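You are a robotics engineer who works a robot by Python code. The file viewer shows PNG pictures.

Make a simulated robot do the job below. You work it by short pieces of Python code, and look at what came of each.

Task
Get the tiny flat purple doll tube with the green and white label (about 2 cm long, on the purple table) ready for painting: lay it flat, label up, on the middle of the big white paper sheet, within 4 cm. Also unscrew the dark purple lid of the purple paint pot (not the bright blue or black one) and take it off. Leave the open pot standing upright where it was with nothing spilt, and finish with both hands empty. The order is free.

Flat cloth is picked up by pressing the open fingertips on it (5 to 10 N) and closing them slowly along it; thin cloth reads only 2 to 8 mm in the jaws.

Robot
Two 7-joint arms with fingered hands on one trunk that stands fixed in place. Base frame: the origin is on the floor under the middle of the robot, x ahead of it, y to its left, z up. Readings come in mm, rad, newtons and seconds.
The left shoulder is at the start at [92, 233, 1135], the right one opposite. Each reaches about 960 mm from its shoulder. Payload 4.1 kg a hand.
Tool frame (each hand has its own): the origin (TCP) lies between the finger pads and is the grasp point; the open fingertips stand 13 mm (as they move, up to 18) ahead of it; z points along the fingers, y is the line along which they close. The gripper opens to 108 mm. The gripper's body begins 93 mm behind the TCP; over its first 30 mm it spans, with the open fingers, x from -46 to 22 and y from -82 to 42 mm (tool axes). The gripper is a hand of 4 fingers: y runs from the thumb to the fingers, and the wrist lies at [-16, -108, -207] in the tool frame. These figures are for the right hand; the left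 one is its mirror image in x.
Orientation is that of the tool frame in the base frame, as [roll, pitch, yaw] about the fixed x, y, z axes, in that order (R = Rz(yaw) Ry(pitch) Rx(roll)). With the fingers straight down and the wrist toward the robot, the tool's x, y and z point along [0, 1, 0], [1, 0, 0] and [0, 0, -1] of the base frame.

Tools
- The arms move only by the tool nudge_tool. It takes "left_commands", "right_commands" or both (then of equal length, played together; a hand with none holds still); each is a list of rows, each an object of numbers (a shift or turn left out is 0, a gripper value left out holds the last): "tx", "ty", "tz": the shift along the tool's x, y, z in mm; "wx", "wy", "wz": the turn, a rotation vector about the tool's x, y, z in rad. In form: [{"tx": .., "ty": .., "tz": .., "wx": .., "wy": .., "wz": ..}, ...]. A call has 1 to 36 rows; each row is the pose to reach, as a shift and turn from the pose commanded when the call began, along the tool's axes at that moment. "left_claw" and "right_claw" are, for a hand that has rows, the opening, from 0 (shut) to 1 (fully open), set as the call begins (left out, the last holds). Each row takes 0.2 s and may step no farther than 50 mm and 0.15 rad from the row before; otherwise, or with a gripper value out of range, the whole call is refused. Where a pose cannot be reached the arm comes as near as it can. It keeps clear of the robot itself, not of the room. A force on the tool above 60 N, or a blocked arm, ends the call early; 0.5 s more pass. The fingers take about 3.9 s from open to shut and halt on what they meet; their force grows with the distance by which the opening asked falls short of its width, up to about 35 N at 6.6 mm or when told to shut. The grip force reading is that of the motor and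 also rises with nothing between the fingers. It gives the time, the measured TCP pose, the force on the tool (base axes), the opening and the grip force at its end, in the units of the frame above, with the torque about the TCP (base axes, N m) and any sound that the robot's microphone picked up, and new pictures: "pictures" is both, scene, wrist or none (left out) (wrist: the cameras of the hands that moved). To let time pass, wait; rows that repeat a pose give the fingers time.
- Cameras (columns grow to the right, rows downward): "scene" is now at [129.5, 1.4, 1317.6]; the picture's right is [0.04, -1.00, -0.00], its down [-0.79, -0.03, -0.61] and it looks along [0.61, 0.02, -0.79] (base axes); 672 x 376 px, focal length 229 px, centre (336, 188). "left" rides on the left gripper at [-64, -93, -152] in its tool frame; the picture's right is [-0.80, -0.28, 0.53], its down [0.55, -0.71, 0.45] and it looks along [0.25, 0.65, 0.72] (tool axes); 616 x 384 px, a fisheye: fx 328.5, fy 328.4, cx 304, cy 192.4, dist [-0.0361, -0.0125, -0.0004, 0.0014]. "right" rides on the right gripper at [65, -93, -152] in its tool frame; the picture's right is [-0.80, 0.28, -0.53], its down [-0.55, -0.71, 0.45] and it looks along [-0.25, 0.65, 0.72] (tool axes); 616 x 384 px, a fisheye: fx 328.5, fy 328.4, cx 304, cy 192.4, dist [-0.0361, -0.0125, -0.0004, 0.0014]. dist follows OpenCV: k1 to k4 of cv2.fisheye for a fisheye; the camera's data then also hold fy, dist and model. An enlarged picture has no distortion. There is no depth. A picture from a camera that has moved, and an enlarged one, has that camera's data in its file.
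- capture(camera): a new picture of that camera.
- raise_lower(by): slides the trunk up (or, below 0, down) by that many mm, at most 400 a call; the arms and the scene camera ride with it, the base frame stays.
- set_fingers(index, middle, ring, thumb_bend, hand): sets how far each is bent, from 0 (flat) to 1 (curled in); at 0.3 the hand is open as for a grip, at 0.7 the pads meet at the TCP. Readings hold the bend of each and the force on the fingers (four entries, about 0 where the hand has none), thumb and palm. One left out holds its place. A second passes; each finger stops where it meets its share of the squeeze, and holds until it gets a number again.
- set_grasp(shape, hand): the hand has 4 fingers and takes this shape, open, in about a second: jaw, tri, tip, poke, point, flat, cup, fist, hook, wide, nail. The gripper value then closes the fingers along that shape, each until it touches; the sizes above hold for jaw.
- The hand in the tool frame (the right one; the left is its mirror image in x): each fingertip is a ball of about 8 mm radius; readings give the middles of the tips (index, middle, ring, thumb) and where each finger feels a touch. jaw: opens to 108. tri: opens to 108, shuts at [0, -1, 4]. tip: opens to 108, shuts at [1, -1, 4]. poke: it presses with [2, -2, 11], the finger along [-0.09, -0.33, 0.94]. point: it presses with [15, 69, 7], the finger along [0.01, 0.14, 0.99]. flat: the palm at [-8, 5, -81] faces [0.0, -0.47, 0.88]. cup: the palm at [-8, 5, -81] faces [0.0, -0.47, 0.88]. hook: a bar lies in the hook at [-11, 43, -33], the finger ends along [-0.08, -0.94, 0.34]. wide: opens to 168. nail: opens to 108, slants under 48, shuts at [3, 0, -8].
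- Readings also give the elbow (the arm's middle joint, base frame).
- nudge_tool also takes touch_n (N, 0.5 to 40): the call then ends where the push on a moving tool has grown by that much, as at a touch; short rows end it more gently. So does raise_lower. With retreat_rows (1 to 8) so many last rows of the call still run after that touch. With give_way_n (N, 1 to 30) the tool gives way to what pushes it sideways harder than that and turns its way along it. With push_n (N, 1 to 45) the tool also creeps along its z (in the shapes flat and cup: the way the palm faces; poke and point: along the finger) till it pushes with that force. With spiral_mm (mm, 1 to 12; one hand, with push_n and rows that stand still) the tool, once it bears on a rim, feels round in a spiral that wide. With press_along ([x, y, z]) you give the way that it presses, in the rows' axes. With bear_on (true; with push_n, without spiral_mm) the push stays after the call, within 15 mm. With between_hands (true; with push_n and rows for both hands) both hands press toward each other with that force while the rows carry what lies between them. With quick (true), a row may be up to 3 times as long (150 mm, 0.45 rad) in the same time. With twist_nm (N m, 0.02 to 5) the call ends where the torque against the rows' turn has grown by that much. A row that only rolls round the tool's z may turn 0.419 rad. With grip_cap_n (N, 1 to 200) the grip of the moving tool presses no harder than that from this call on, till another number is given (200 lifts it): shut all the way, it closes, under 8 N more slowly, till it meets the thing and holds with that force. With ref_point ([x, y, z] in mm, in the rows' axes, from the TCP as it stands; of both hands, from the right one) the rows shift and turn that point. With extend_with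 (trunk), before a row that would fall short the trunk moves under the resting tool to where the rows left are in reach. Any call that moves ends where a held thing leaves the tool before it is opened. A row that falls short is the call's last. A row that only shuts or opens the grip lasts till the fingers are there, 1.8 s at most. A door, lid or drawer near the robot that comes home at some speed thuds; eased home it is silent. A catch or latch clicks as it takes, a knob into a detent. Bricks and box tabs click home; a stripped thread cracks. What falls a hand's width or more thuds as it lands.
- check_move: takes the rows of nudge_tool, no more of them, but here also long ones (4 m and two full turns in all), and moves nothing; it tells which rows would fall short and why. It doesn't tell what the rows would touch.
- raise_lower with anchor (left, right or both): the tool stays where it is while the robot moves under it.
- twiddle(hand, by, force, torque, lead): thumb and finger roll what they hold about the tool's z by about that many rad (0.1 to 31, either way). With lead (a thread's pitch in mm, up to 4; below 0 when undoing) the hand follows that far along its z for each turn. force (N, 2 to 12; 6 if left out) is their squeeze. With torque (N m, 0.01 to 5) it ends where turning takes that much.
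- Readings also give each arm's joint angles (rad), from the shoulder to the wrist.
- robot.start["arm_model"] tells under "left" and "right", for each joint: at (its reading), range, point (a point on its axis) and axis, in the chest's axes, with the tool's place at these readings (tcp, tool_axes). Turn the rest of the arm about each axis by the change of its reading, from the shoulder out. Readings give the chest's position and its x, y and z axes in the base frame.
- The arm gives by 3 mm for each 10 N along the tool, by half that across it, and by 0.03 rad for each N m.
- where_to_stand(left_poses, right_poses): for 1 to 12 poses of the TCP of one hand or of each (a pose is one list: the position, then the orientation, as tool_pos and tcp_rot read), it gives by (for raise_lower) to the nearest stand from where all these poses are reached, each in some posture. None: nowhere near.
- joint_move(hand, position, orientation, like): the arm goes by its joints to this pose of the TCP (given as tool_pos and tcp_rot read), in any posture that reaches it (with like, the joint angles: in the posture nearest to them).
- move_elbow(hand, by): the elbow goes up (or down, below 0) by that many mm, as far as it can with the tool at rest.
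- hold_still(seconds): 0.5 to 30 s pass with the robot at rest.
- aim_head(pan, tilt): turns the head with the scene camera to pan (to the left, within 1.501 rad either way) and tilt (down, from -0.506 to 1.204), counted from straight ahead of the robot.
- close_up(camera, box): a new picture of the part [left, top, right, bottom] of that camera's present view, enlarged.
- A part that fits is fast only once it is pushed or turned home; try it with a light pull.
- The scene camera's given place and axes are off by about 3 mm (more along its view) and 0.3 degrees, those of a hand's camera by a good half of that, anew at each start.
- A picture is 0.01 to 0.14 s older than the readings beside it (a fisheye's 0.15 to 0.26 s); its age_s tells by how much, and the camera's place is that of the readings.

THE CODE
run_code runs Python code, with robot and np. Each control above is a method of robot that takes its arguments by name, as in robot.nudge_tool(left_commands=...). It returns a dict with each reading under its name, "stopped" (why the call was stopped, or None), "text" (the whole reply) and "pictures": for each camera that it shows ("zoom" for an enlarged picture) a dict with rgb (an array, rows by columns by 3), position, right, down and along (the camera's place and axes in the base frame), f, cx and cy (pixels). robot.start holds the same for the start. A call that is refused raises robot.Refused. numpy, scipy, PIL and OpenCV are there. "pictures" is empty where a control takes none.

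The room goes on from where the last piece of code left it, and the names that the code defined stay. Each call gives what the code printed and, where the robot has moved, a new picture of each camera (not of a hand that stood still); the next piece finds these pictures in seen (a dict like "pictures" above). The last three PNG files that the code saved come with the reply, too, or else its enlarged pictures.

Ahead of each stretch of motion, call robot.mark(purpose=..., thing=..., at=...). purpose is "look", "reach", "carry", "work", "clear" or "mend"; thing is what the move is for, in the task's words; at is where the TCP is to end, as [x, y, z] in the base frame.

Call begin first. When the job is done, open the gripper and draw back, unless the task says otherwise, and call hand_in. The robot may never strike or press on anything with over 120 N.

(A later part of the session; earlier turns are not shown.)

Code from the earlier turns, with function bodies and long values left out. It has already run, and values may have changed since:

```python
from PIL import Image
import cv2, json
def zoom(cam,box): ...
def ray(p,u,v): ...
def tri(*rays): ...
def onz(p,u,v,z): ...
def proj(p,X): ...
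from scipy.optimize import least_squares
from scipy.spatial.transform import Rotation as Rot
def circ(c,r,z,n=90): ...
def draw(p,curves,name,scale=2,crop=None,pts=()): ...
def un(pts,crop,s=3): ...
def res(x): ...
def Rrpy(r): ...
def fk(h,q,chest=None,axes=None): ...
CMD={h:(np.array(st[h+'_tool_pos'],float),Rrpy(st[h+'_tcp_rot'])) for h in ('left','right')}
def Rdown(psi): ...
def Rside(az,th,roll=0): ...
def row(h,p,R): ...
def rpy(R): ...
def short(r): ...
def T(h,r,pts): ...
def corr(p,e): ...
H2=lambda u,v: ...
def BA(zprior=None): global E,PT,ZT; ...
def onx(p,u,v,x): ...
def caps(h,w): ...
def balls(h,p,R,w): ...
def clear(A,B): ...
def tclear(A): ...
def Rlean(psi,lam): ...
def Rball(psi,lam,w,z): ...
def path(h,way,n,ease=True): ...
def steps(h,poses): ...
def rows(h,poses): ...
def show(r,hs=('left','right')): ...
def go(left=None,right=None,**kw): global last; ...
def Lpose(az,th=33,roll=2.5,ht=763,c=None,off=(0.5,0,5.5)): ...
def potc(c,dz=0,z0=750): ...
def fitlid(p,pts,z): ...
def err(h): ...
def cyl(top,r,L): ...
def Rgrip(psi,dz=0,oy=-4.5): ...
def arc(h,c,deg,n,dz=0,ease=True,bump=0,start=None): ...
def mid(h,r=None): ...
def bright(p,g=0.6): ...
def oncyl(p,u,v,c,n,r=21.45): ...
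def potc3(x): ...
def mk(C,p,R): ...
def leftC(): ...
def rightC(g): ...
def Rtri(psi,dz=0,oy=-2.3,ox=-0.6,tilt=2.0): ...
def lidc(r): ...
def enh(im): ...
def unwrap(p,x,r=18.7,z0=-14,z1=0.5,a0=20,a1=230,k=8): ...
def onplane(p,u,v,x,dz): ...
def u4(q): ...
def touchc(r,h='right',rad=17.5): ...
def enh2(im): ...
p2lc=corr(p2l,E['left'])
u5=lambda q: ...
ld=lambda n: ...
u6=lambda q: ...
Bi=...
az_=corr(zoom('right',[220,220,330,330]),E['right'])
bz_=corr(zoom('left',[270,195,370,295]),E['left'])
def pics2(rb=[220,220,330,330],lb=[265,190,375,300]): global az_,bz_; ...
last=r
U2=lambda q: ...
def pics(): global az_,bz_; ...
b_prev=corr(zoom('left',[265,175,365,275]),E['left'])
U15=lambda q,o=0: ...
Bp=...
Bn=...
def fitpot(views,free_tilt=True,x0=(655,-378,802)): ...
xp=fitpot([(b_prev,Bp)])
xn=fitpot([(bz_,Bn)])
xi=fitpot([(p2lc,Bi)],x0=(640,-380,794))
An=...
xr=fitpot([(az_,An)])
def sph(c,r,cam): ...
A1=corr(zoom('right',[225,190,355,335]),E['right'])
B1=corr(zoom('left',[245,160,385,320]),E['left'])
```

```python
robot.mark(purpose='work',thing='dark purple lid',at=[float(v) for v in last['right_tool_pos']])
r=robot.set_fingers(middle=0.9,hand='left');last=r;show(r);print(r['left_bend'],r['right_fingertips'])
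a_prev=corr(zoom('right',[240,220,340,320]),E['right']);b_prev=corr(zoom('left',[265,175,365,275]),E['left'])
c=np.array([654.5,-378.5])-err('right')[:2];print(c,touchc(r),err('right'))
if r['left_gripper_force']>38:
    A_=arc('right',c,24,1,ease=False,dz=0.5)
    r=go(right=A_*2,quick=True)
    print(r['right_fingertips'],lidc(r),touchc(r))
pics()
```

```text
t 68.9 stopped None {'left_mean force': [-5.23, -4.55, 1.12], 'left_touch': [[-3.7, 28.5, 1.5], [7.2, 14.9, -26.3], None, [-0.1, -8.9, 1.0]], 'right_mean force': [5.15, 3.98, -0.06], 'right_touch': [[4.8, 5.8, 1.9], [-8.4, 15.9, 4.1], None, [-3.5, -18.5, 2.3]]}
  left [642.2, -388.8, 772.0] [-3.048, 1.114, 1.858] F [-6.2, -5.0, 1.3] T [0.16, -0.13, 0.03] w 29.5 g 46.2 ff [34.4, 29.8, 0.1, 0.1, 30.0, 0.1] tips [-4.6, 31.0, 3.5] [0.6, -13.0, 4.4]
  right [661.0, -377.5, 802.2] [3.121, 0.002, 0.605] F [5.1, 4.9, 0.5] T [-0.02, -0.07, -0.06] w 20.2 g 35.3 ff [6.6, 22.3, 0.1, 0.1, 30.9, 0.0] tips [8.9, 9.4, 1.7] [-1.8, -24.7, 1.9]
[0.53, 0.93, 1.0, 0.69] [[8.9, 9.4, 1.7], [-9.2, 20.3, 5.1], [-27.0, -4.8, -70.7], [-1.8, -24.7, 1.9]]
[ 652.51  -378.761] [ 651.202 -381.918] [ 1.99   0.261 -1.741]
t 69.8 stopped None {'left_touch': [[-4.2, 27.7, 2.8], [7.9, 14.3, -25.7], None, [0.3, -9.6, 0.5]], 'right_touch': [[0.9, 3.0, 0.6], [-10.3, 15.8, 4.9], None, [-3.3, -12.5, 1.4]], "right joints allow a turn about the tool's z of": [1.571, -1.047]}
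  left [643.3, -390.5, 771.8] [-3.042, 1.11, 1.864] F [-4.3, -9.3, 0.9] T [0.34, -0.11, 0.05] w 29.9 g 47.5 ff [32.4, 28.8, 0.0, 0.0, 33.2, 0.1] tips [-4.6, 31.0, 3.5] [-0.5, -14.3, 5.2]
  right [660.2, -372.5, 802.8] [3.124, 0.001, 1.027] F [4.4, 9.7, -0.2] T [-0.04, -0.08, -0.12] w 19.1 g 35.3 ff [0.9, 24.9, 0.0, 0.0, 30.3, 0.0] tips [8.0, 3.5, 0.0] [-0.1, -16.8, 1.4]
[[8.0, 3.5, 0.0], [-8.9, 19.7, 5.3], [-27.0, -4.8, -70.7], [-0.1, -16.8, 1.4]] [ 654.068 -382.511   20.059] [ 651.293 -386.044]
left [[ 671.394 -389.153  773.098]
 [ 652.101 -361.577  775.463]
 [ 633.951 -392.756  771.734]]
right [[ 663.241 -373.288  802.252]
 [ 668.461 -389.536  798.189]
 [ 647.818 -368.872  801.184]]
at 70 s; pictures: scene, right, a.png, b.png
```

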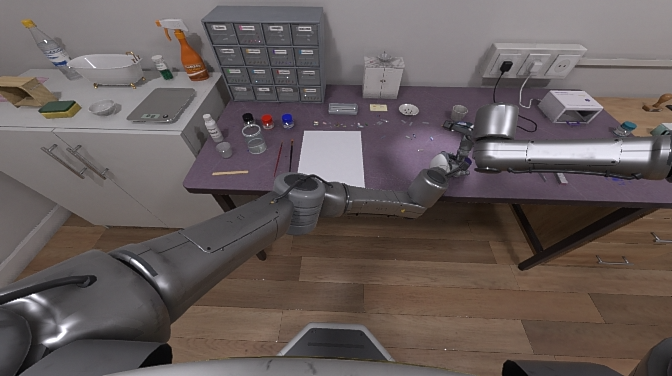

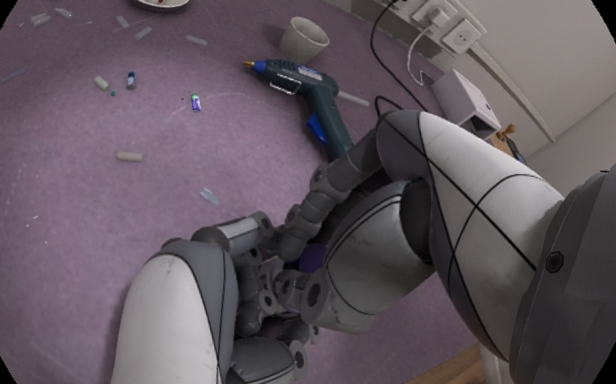

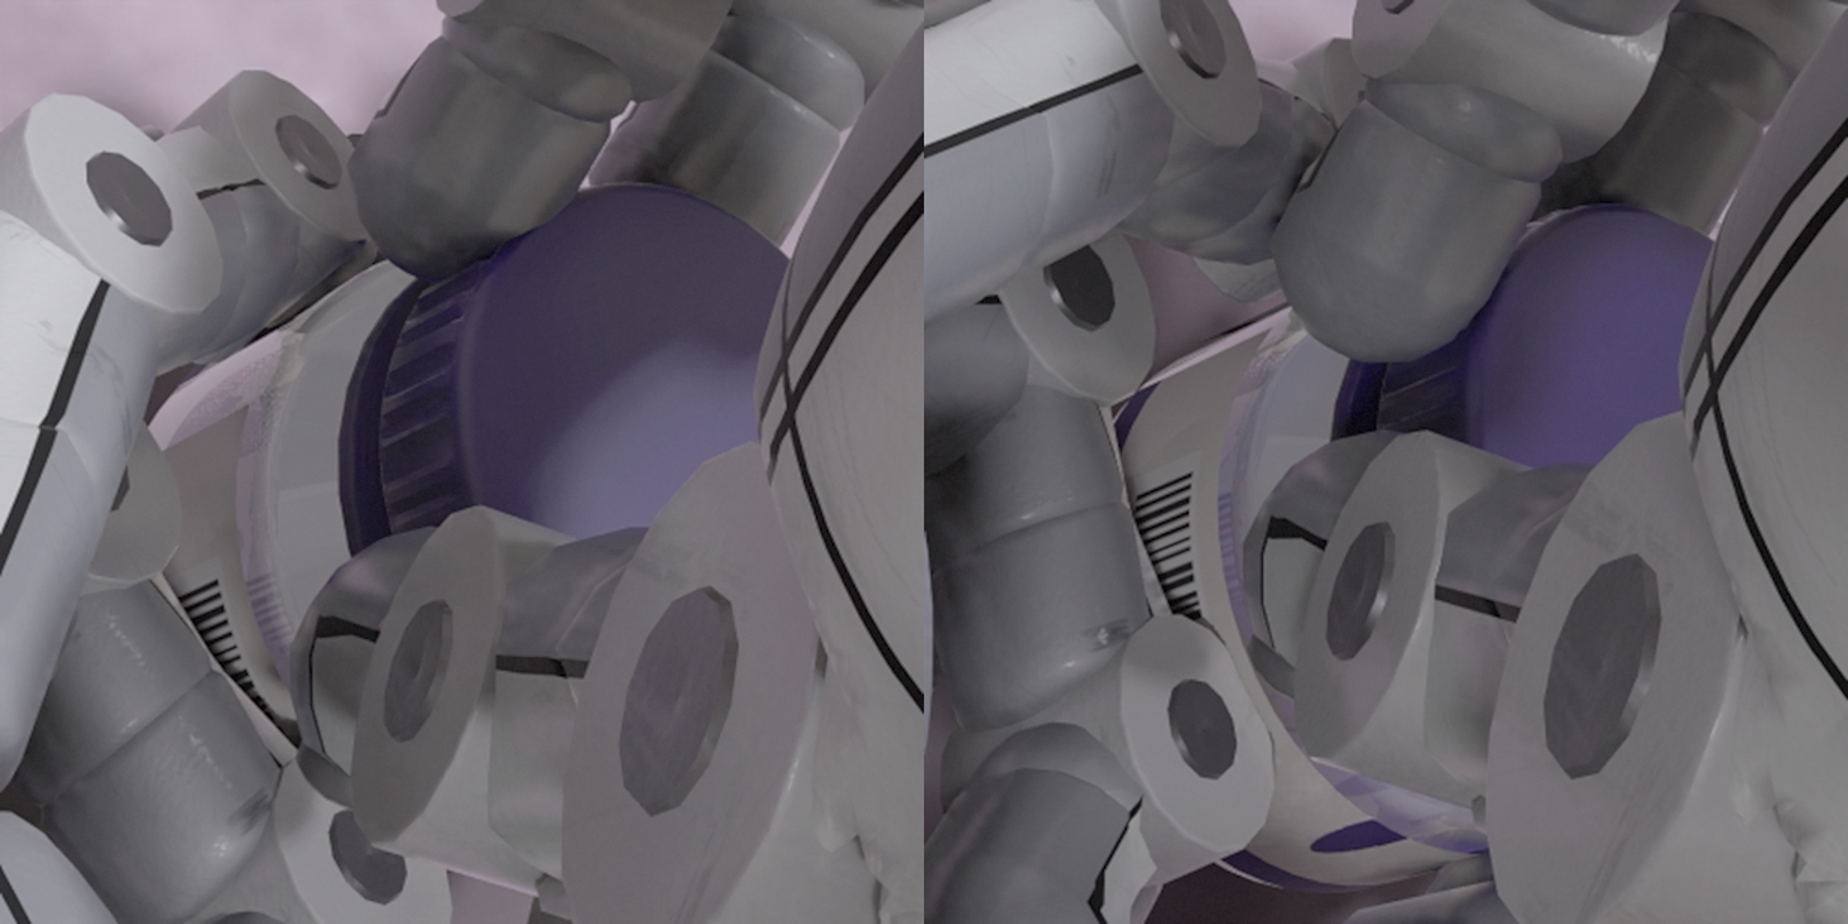

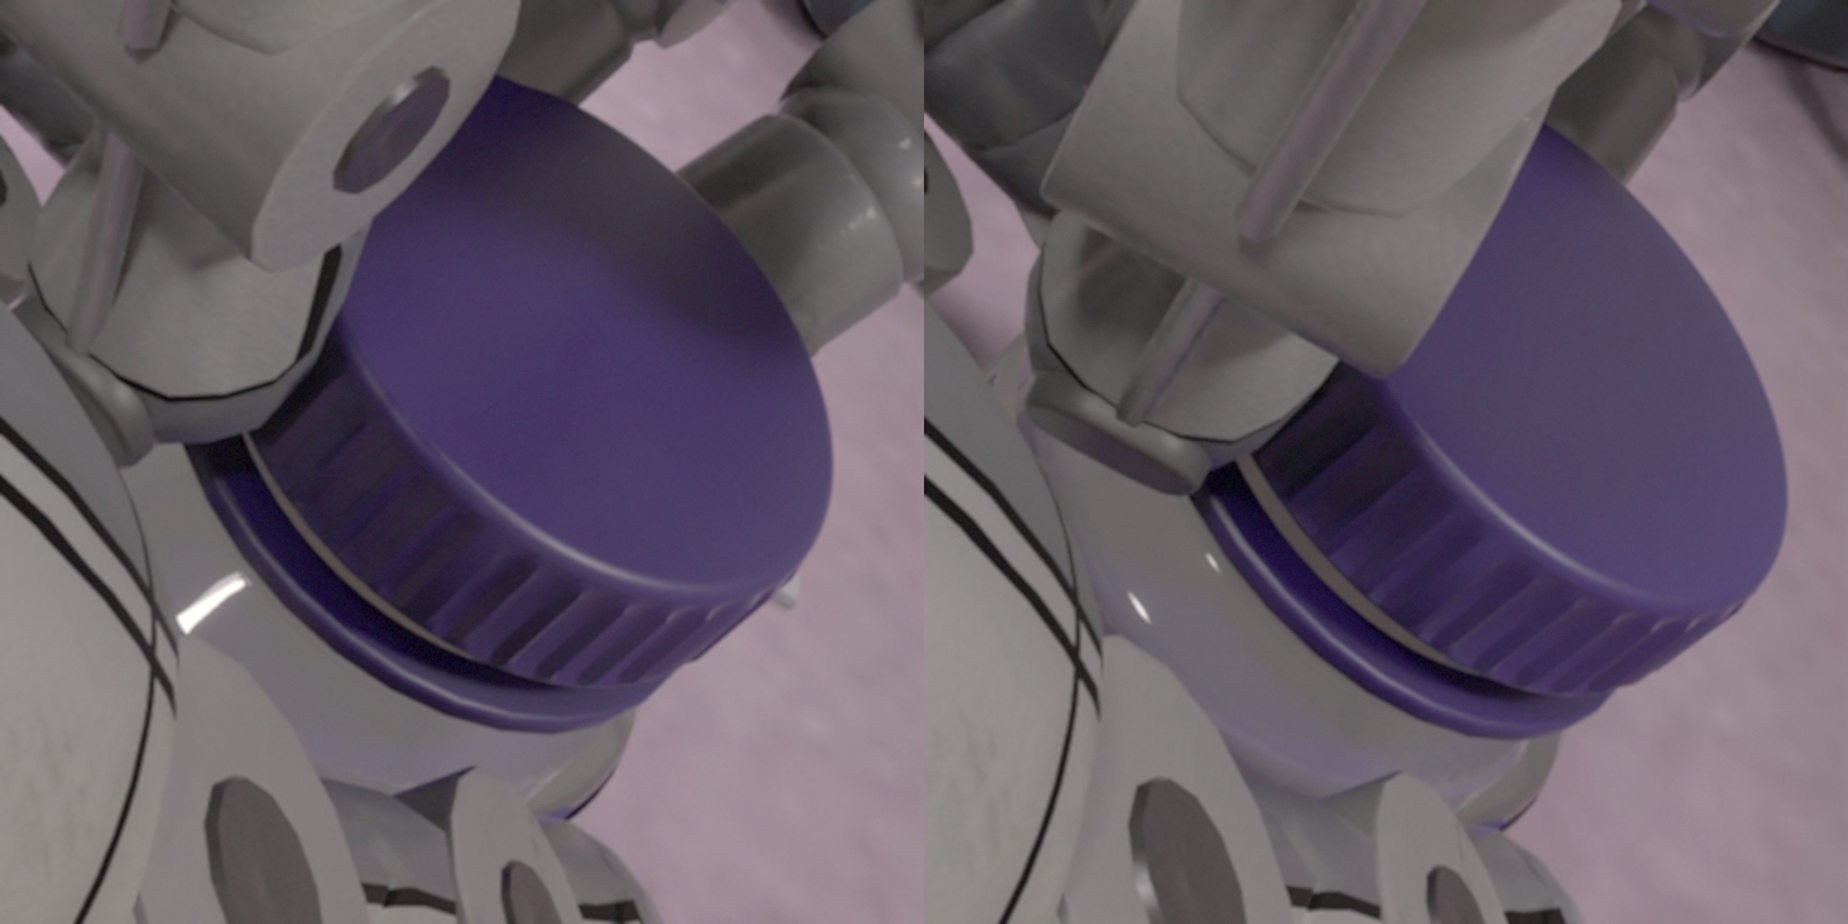

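```python
Image.fromarray(np.vstack([cv2.resize(enh(q['rgb'][v0:v0+130,u0:u0+260]),None,fx=5,fy=5,interpolation=cv2.INTER_CUBIC) for q,u0,v0 in ((b_prev,190,370),(bz_,205,372))])).save('a.png')
Bp={'top':U15([(497,75),(600,122),(700,205),(785,320),(832,450),(815,550),(700,605),(580,570),(460,480),(370,370)]),'lb':U15([(245,440),(300,530),(400,618),(500,670),(610,688)]),'lt':U15([(555,820),(605,775),(634,715)])}
Bn={'top':U15([(1548,127),(1640,200),(1720,300),(1778,430),(1785,520),(1750,595),(1660,620),(1550,580),(1450,490),(1380,385)],616),'lb':U15([(1250,460),(1310,555),(1400,635),(1500,682),(1590,695)],616),'lt':U15([(1490,830),(1535,790),(1560,740)],616)}
xp=fitpot([(b_prev,Bp)]);xn=fitpot([(bz_,Bn)])
```

```text
[ 646.909 -382.04   804.903   -0.055   -0.067   18.294] 0.23568147035453432
[ 651.063 -389.077  800.274   -0.087   -0.145   18.131] 0.20853963811447326
at 70 s; pictures: a.png
```

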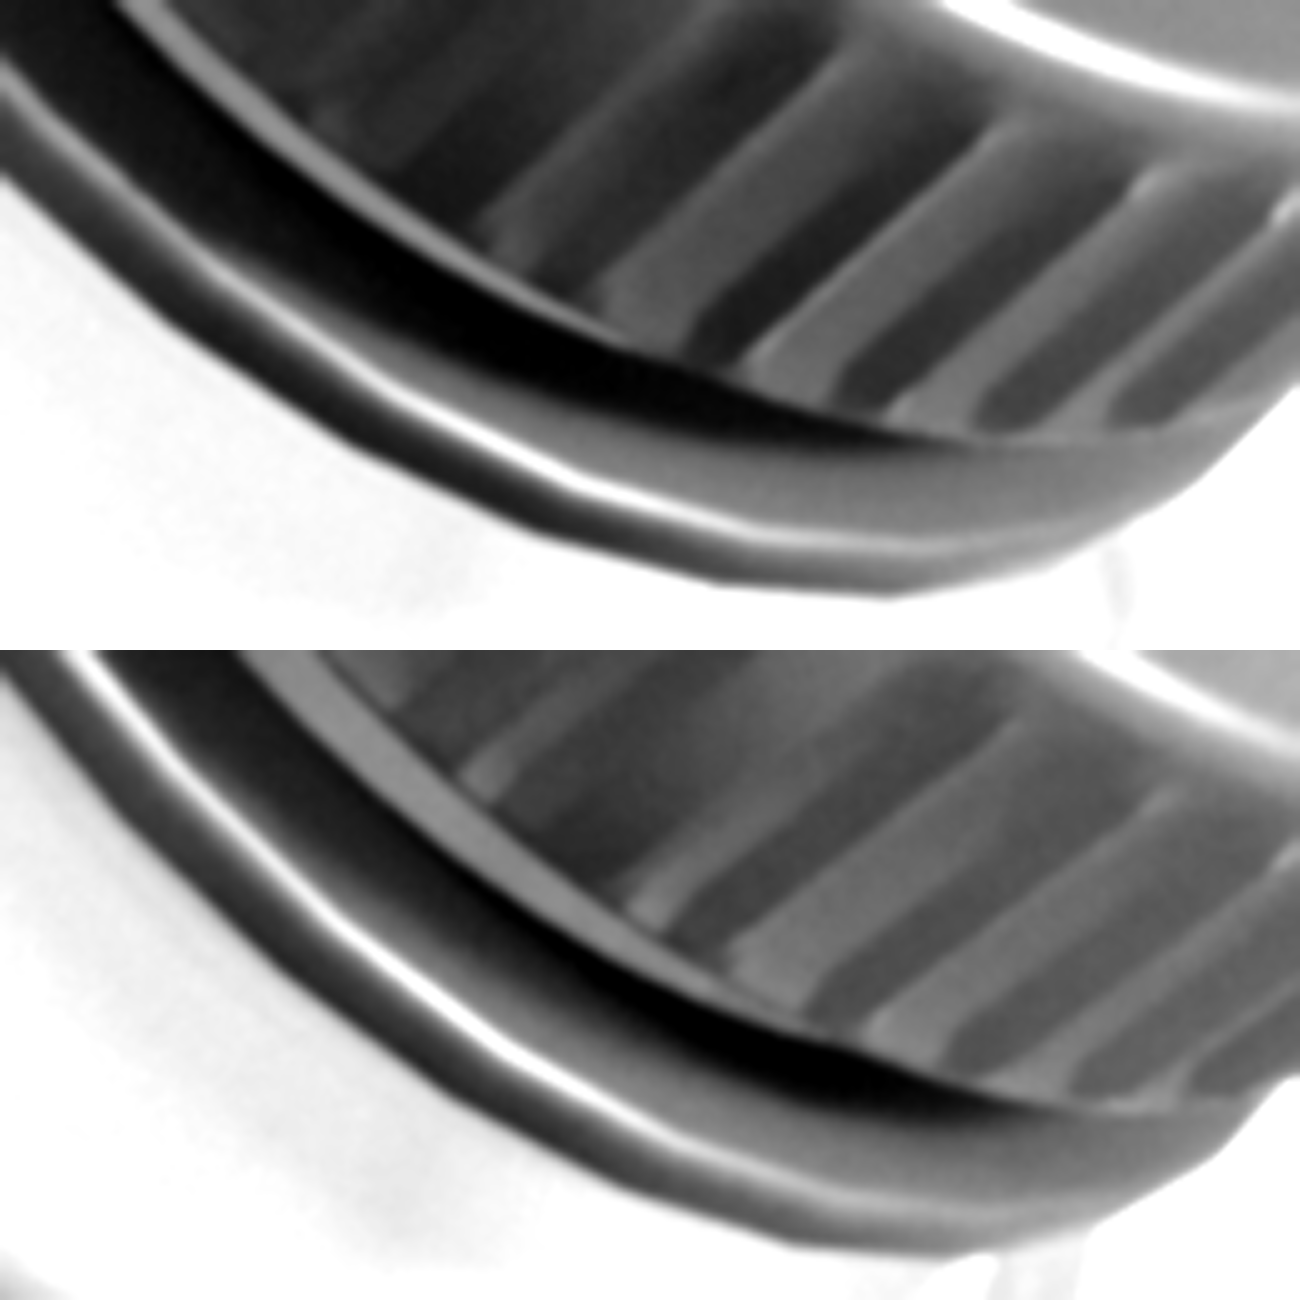

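```python
print('prev v',[onplane(b_prev,*q,xp,-13.1) for q in un([(210,268),(395,395),(580,483),(760,537),(925,547)],(190,370),5)],'r',[onplane(b_prev,*q,xp,-9.9) for q in un([(605,320),(745,380),(885,418),(1030,435)],(190,370),5)])
print('now v',[onplane(bz_,*q,xn,-13.1) for q in un([(170,112),(335,272),(505,402),(680,495),(848,553)],(205,372),5)],'r',[onplane(bz_,*q,xn,-9.9) for q in un([(735,325),(862,388),(990,432),(1115,450)],(205,372),5)])
```

```text
prev v [(153.0, 18.3), (164.9, 18.2), (176.6, 18.2), (188.2, 18.2), (199.7, 18.2)] r [(171.0, 17.6), (180.1, 17.7), (189.5, 17.7), (199.7, 17.9)]
now v [(141.8, 18.6), (154.0, 18.4), (165.9, 18.3), (178.1, 18.3), (190.1, 18.4)] r [(173.4, 17.2), (182.8, 17.3), (192.5, 17.6), (202.5, 17.8)]
at 70 s; pictures: none, as the robot has not moved
```

```python
p0,R0=CMD['right']
robot.mark(purpose='mend',thing='dark purple lid',at=[653,-388,820])
r=go(right=[(p0,R0),(p0+[0,0,1],R0),(p0+[0,-1,3],R0),(p0+[-1,-3,8],R0)]+[(p0+np.array([-1,-3,8])*(1-u)+(np.array([653,-388,822])-p0)*u,Rdown(-31-63*u)) for u in (0.06,0.18,0.31,0.44,0.57,0.70,0.83,0.94,1)],right_claw=0.49)
pics2([215,215,330,330],[265,180,375,290])
```

```text
t 75.0 stopped None {'left_touch': [[-4.1, 28.6, 1.4], [8.6, 14.3, -25.6], None, [0.5, -9.4, 1.2]], "right joints allow a turn about the tool's z of": [0.524, -2.094]}
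  left [644.1, -387.2, 771.4] [-3.038, 1.116, 1.873] F [-0.2, 0.1, 0.1] T [0.0, 0.02, 0.0] w 29.8 g 51.1 ff [34.9, 37.2, 0.0, 0.1, 30.5, 0.0] tips [-4.6, 31.0, 3.5] [0.2, -12.8, 4.6]
  right [652.3, -388.3, 818.7] [3.141, 0.003, -0.073] F [-0.4, -0.3, -0.1] T [-0.01, 0.01, -0.04] w 53.4 g 0.2 ff [0.0, 0.1, 0.1, 0.0, 0.0, 0.1] tips [9.0, 34.3, 4.1] [-2.7, -35.4, 3.1]
left [[ 672.818 -384.227  773.172]
 [ 652.669 -358.003  774.21 ]
 [ 635.049 -390.     770.854]]
at 75 s; pictures: scene, right, left, a.png, b.png
```

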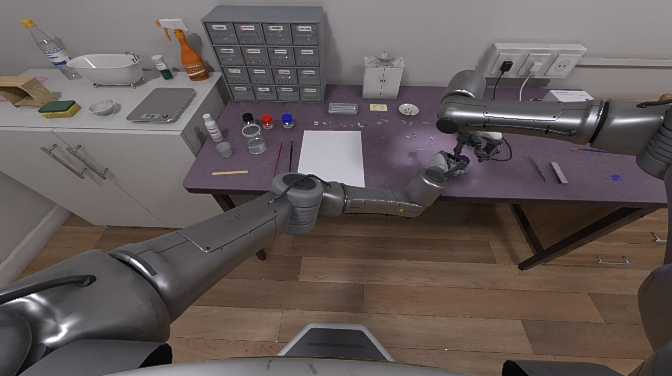

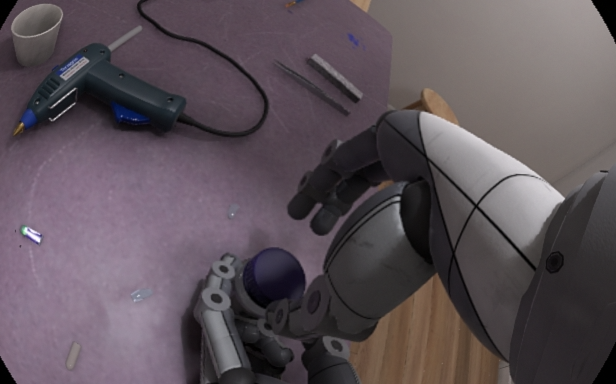

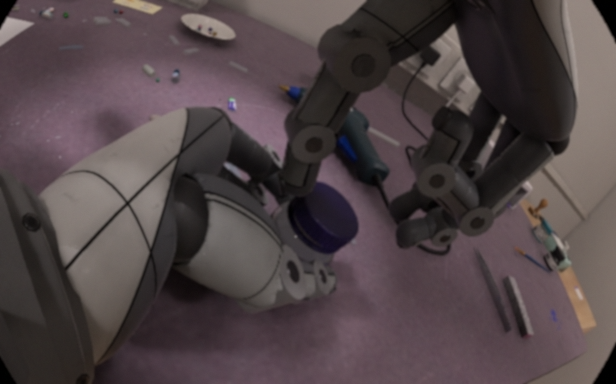

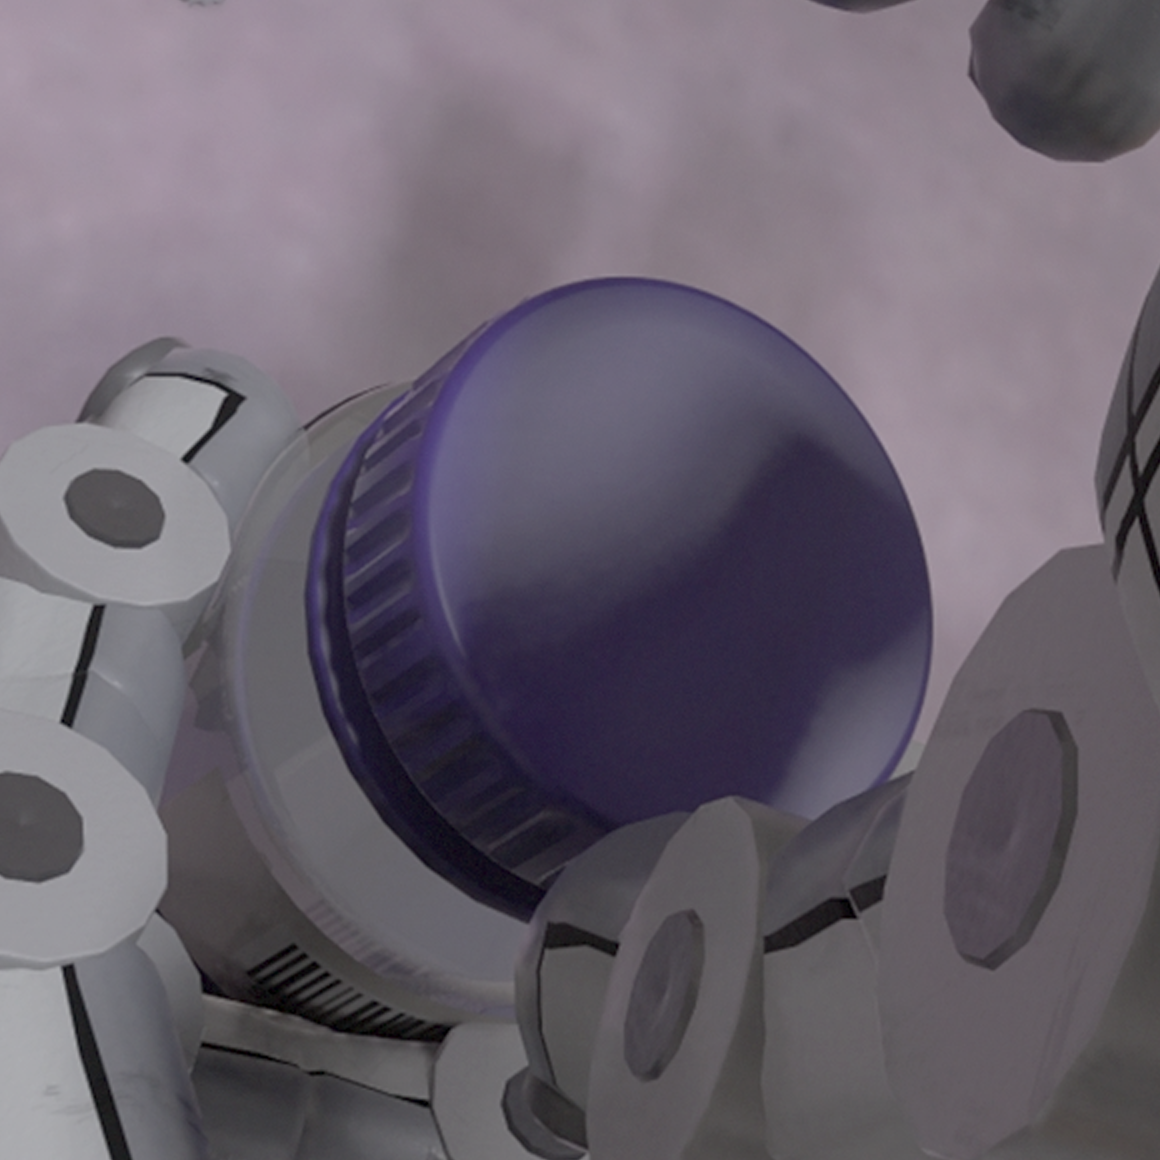

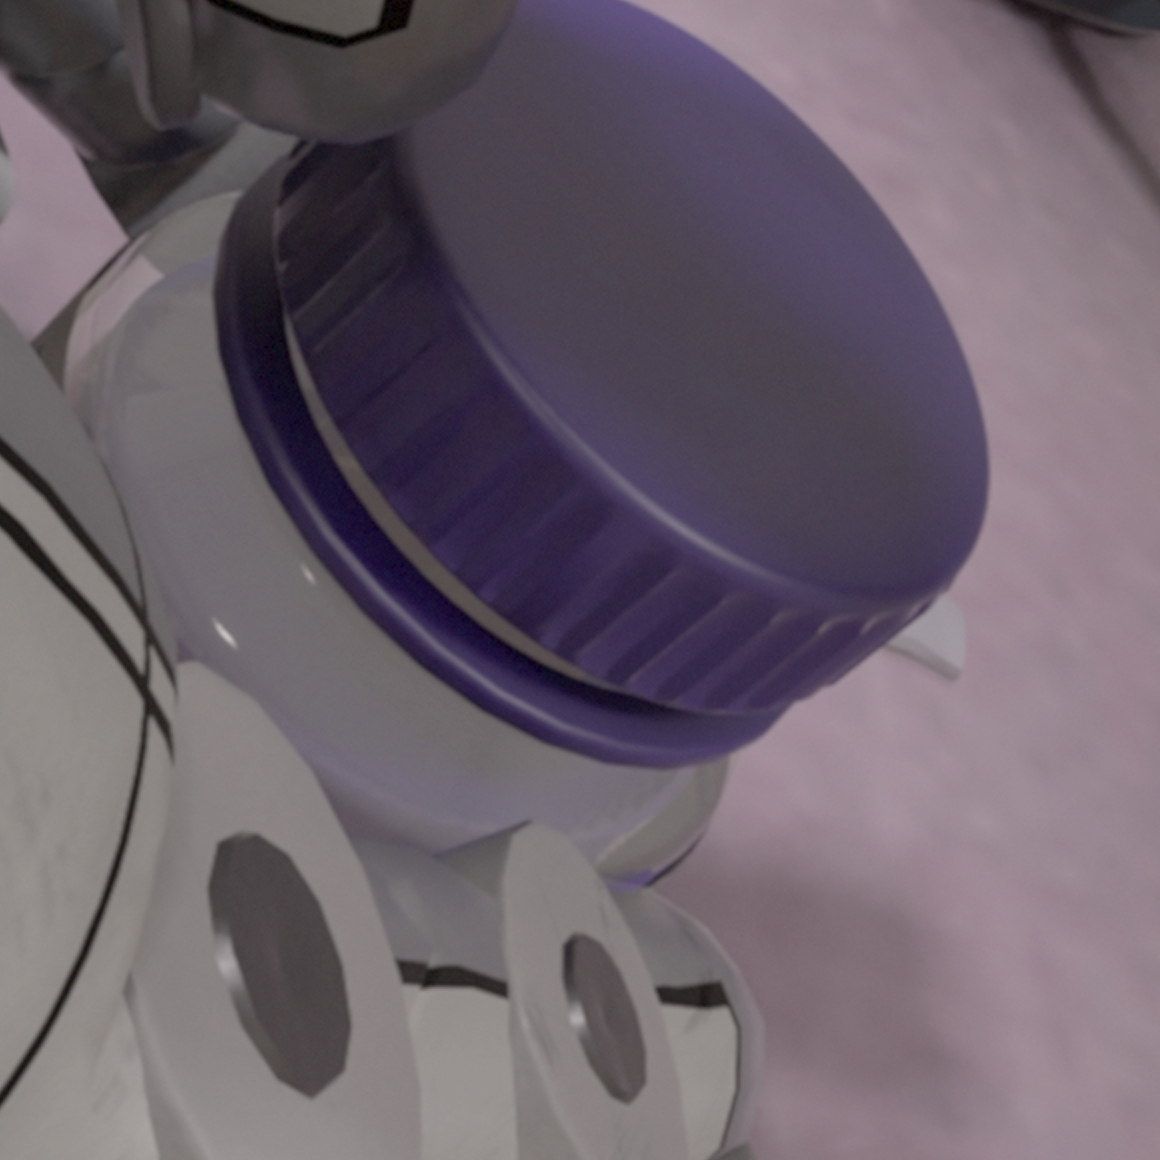

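```python
Ar={'top':U2([(620,277),(530,300),(455,370),(413,490),(425,620),(480,735),(570,815),(730,303),(835,390),(910,510),(933,630),(905,750)]),
    'lb':U2([(360,470),(343,570),(365,690),(420,790),(500,865)]),
    'lt':U2([(390,384),(320,418),(215,680),(245,810),(310,915),(400,990),(470,1015)])}
Bl={'top':U2([(650,12),(760,85),(880,205),(960,340),(990,480),(955,585),(860,612),(740,585),(600,490),(480,350),(405,190)]),
    'lb':U2([(275,230),(305,360),(380,490),(480,595),(590,672),(700,712),(780,708)]),
    'lt':U2([(230,192),(140,232),(80,300),(660,880),(705,825),(728,765)])}
x6=fitpot([(az_,Ar),(bz_,Bl)]);x6l=fitpot([(bz_,Bl)]);x6r=fitpot([(az_,Ar)])
print('barcode',oncyl(az_,*U2([(295,945)])[0],x6r[:3],[x6r[3],x6r[4],1]))
print(T('left',last,last['left_fingertips']))
```

```text
[ 652.305 -381.427  803.075   -0.019   -0.117   18.593] 0.36309051261275915
[ 653.614 -382.268  801.946   -0.023   -0.12    18.845] 0.24151966696198593
[ 651.372 -382.542  800.359    0.004   -0.089   18.571] 0.2285733573924664
barcode (np.float64(70.22729700723629), np.float64(-27.542960873400535))
[[ 675.58  -385.795  772.595]
 [ 628.364 -340.105  784.321]
 [ 625.048 -313.716  778.422]
 [ 632.335 -393.836  769.792]]
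at 75 s; pictures: none, as the robot has not moved
```

```python
def axisQ(n):
    n=np.array(n,float);n/=np.linalg.norm(n);return n,Rot.align_vectors([n],[[0,0,1]])[0].as_matrix()
def Rax(top,n,psi,depth=4.5,off=(0.3,-4,3.6)):
    n,Q=axisQ(n);R=Q@Rdown(psi);return np.array(top)-depth*n-R@np.array(off),R
def arcn(h,c,n,degs,dz=0):
    p0,R0=CMD[h];n=axisQ(n)[0];out=[]
    for d in degs:
        Q=Rot.from_rotvec(n*np.radians(d)).as_matrix();out.append((c+Q@(p0-c)+n*dz*d/degs[-1],Q@R0))
    return out
TOP=np.array([652.0,-381.9,802.0]);NA=[-0.012,-0.105,1]
p,R=Rax(TOP,NA,-94);eR=np.array([0.3,-0.3,-1.5]);print(err('right'))
robot.mark(purpose='reach',thing='dark purple lid',at=[float(v) for v in p])
r=go(right=path('right',[(p-eR+axisQ(NA)[0]*13,R),(p-eR,R)],4),touch_n=3)
print(err('right'),(T('right',r,r['right_fingertips'])[[0,1,3]]-TOP)@axisQ(NA)[1])
if not r['stopped']:
    robot.mark(purpose='work',thing='dark purple lid',at=[float(v) for v in p])
    d=p-np.array(r['right_tool_pos']);print('corr',d)
    r=go(right=[(CMD['right'][0]+d*0.8,R)]*11,right_claw=0.0,grip_cap_n=200)
    print(r['right_fingertips'],(T('right',r,r['right_fingertips'])[[0,1,3]]-TOP)@axisQ(NA)[1])
a_prev=corr(zoom('right',[240,220,340,320]),E['right']);b_prev=corr(zoom('left',[265,175,365,275]),E['left'])
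```

```text
[-0.7 -0.3 -3.3]
t 76.5 stopped None {'left_touch': [[-4.1, 27.6, 1.9], [7.6, 13.2, -27.0], None, [0.0, -8.9, 0.4]], "right joints allow a turn about the tool's z of": [0.524, -1.92]}
  left [644.0, -387.3, 771.5] [-3.038, 1.116, 1.873] F [0.2, -0.1, -0.6] T [-0.04, 0.0, -0.01] w 29.8 g 51.0 ff [34.9, 37.4, 0.0, 0.0, 30.6, 0.0] tips [-4.6, 31.0, 3.5] [0.2, -12.8, 4.6]
  right [650.7, -385.9, 798.6] [-3.035, -0.005, -0.073] F [0.6, -0.1, 0.1] T [0.0, -0.04, -0.01] w 53.4 g 0.0 ff [0.1, 0.1, 0.0, 0.0, 0.0, 0.0] tips [9.0, 34.3, 4.1] [-2.7, -35.4, 3.1]
[-0.435 -0.447 -3.584] [[  5.15  -39.19   -7.089]
 [-13.657 -37.219  -6.702]
 [ -1.457  31.174  -6.001]]
corr [0.735 0.147 2.084]
t 79.2 stopped None {'left_mean force': [0.91, 0.37, -0.12], 'left_touch': [[-4.0, 29.0, 1.4], [7.9, 15.7, -24.7], None, [0.3, -8.6, 0.5]], 'right_mean force': [-1.1, -0.4, 0.2], 'right_touch': [[1.7, 14.0, 4.4], [-6.3, 9.6, 2.7], None, [0.0, -23.3, 2.0]], "right joints allow a turn about the tool's z of": [0.524, -1.92]}
  left [644.2, -387.0, 771.7] [-3.028, 1.117, 1.878] F [1.9, 0.4, 0.2] T [0.01, 0.11, -0.19] w 29.7 g 51.5 ff [37.7, 36.1, 0.0, 0.0, 29.9, 0.0] tips [-5.4, 31.2, 3.4] [0.2, -12.8, 4.6]
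  right [651.1, -387.0, 800.2] [-3.039, -0.005, -0.07] F [-1.7, -0.7, -0.5] T [-0.04, -0.02, 0.16] w 21.9 g 35.1 ff [21.9, 13.8, 0.0, 0.0, 33.3, 0.0] tips [2.3, 17.7, 4.2] [-1.6, -27.8, 3.6]
[[2.3, 17.7, 4.2], [-10.1, 13.5, 3.0], [-26.9, -6.3, -69.5], [-1.6, -27.8, 3.6]] [[  0.144 -23.088  -5.4  ]
 [-11.934 -18.031  -4.215]
 [ -0.577  22.575  -4.92 ]]
at 79 s; pictures: scene, right, 198_zoom.png, 199_zoom.png
```

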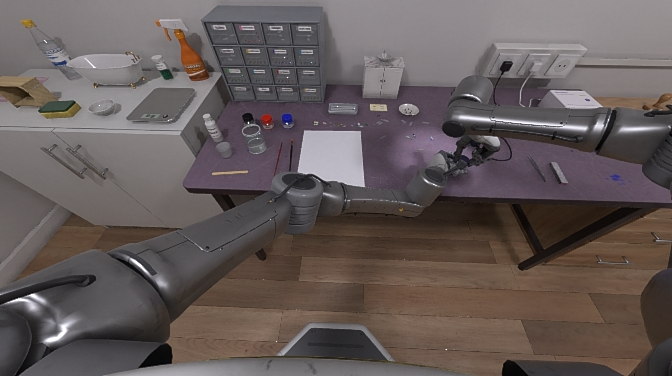

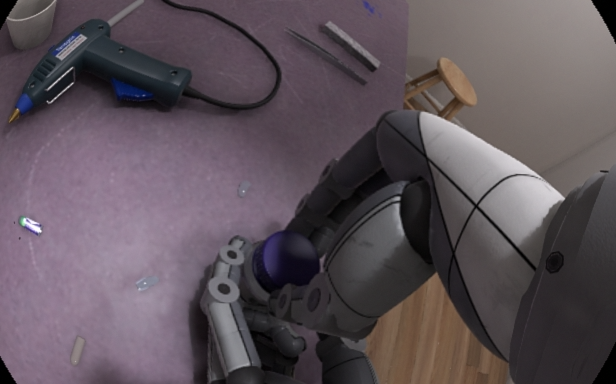

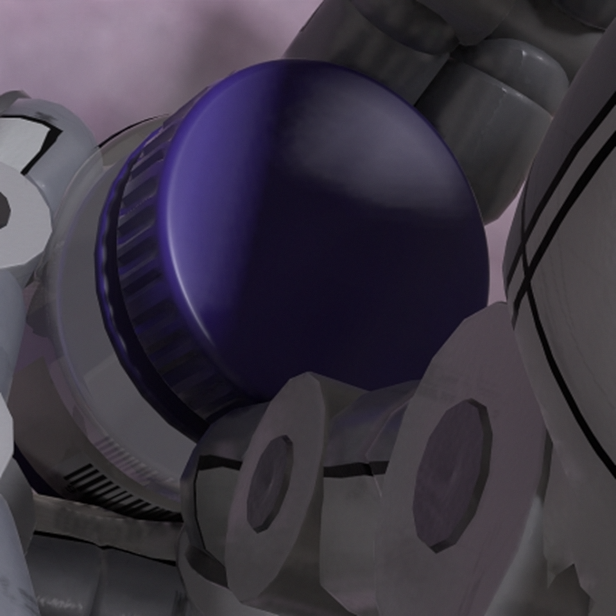

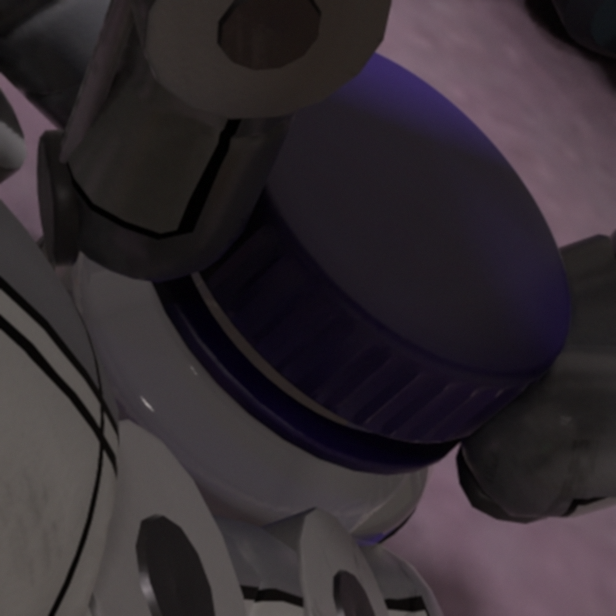

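```python
c=TOP-4.5*axisQ(NA)[0]-err('right')
P=arcn('right',c,NA,[24,48,48],dz=0.4)
robot.mark(purpose='work',thing='dark purple lid of the purple paint pot',at=[float(v) for v in P[-1][0]])
r=go(right=P,quick=True,twist_nm=1.0)
print(r['text'])
pics()
```

```text
t 80.3 stopped None {'left_touch': [[-2.0, 30.8, 2.1], [8.6, 14.8, -25.7], None, [0.2, -6.7, 1.0]], 'right_touch': [[12.3, 11.7, 6.6], None, None, [3.7, -14.0, 0.2]], "right joints allow a turn about the tool's z of": [1.396, -1.222]}
  left [650.4, -380.5, 772.7] [-3.012, 1.118, 1.911] F [9.7, 11.5, 2.1] T [-0.22, 0.32, 0.19] w 30.3 g 51.5 ff [29.3, 38.8, 0.1, 0.0, 35.4, 0.1] tips [-1.7, 34.1, 3.9] [-0.5, -10.8, 4.2]
  right [652.8, -388.5, 799.9] [-3.074, -0.064, 0.756] F [-10.7, -11.7, -0.7] T [-0.12, 0.0, -0.09] w 9.8 g 34.9 ff [23.4, 0.1, 0.0, 0.0, 23.9, 0.1] tips [10.5, 16.4, 6.9] [-0.2, -17.3, 1.4]
t: 80.3
left_tool_pos: [650.4, -380.5, 772.7]
left_tcp_rot: [-3.012, 1.118, 1.911]
left_contact_force: [9.7, 11.5, 2.1]
left_torque: [-0.22, 0.32, 0.19]
left_width: 30.3
left_gripper_force: 51.5
left_shape: fingers
left_bend: [0.5, 0.94, 1.0, 0.7]
left_finger forces: [29.3, 38.8, 0.1, 0.0, 35.4, 0.1]
left_fingertips: [[-1.7, 34.1, 3.9], [9.7, -8.6, -53.0], [27.0, -3.7, -71.2], [-0.5, -10.8, 4.2]]
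left_touch: [[-2.0, 30.8, 2.1], [8.6, 14.8, -25.7], -, [0.2, -6.7, 1.0]]
left_joint angles: [1.114, -0.141, -1.541, 0.895, -0.25, -0.618, 3.016]
left_elbow: [389.7, 94.1, 927.9]
right_tool_pos: [652.8, -388.5, 799.9]
right_tcp_rot: [-3.074, -0.064, 0.756]
right_contact_force: [-10.7, -11.7, -0.7]
right_torque: [-0.12, 0.0, -0.09]
right_width: 9.8
right_gripper_force: 34.9
right_shape: tri
right_bend: [0.62, 0.76, 1.0, 0.59]
right_finger forces: [23.4, 0.1, 0.0, 0.0, 23.9, 0.1]
right_fingertips: [[10.5, 16.4, 6.9], [-11.6, -8.2, -5.3], [-26.7, -4.9, -71.4], [-0.2, -17.3, 1.4]]
right_touch: [[12.3, 11.7, 6.6], -, -, [3.7, -14.0, 0.2]]
right_joint angles: [1.173, 1.272, -1.536, 1.962, 0.805, -1.269, 2.026]
right_elbow: [312.4, -547.0, 1121.8]
right joints allow a turn about the tool's z of: [1.396, -1.222]
trunk travel left (down, up): [-618.0, 322.0]
chest position: [6.0, -2.1, 1111.2]
chest axes: [[1.0, 0.0001, -0.0045], [-0.0001, 1.0, 0.0023], [0.0045, -0.0023, 1.0]]
head pan, tilt: [0.038, 0.909]
left [[ 681.047 -376.364  771.846]
 [ 659.037 -350.966  775.279]
 [ 644.024 -382.784  772.465]]
right [[ 669.776 -387.925  793.327]
 [ 645.86  -375.827  800.881]]
at 80 s; pictures: scene, right, left, a.png, b.png
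```

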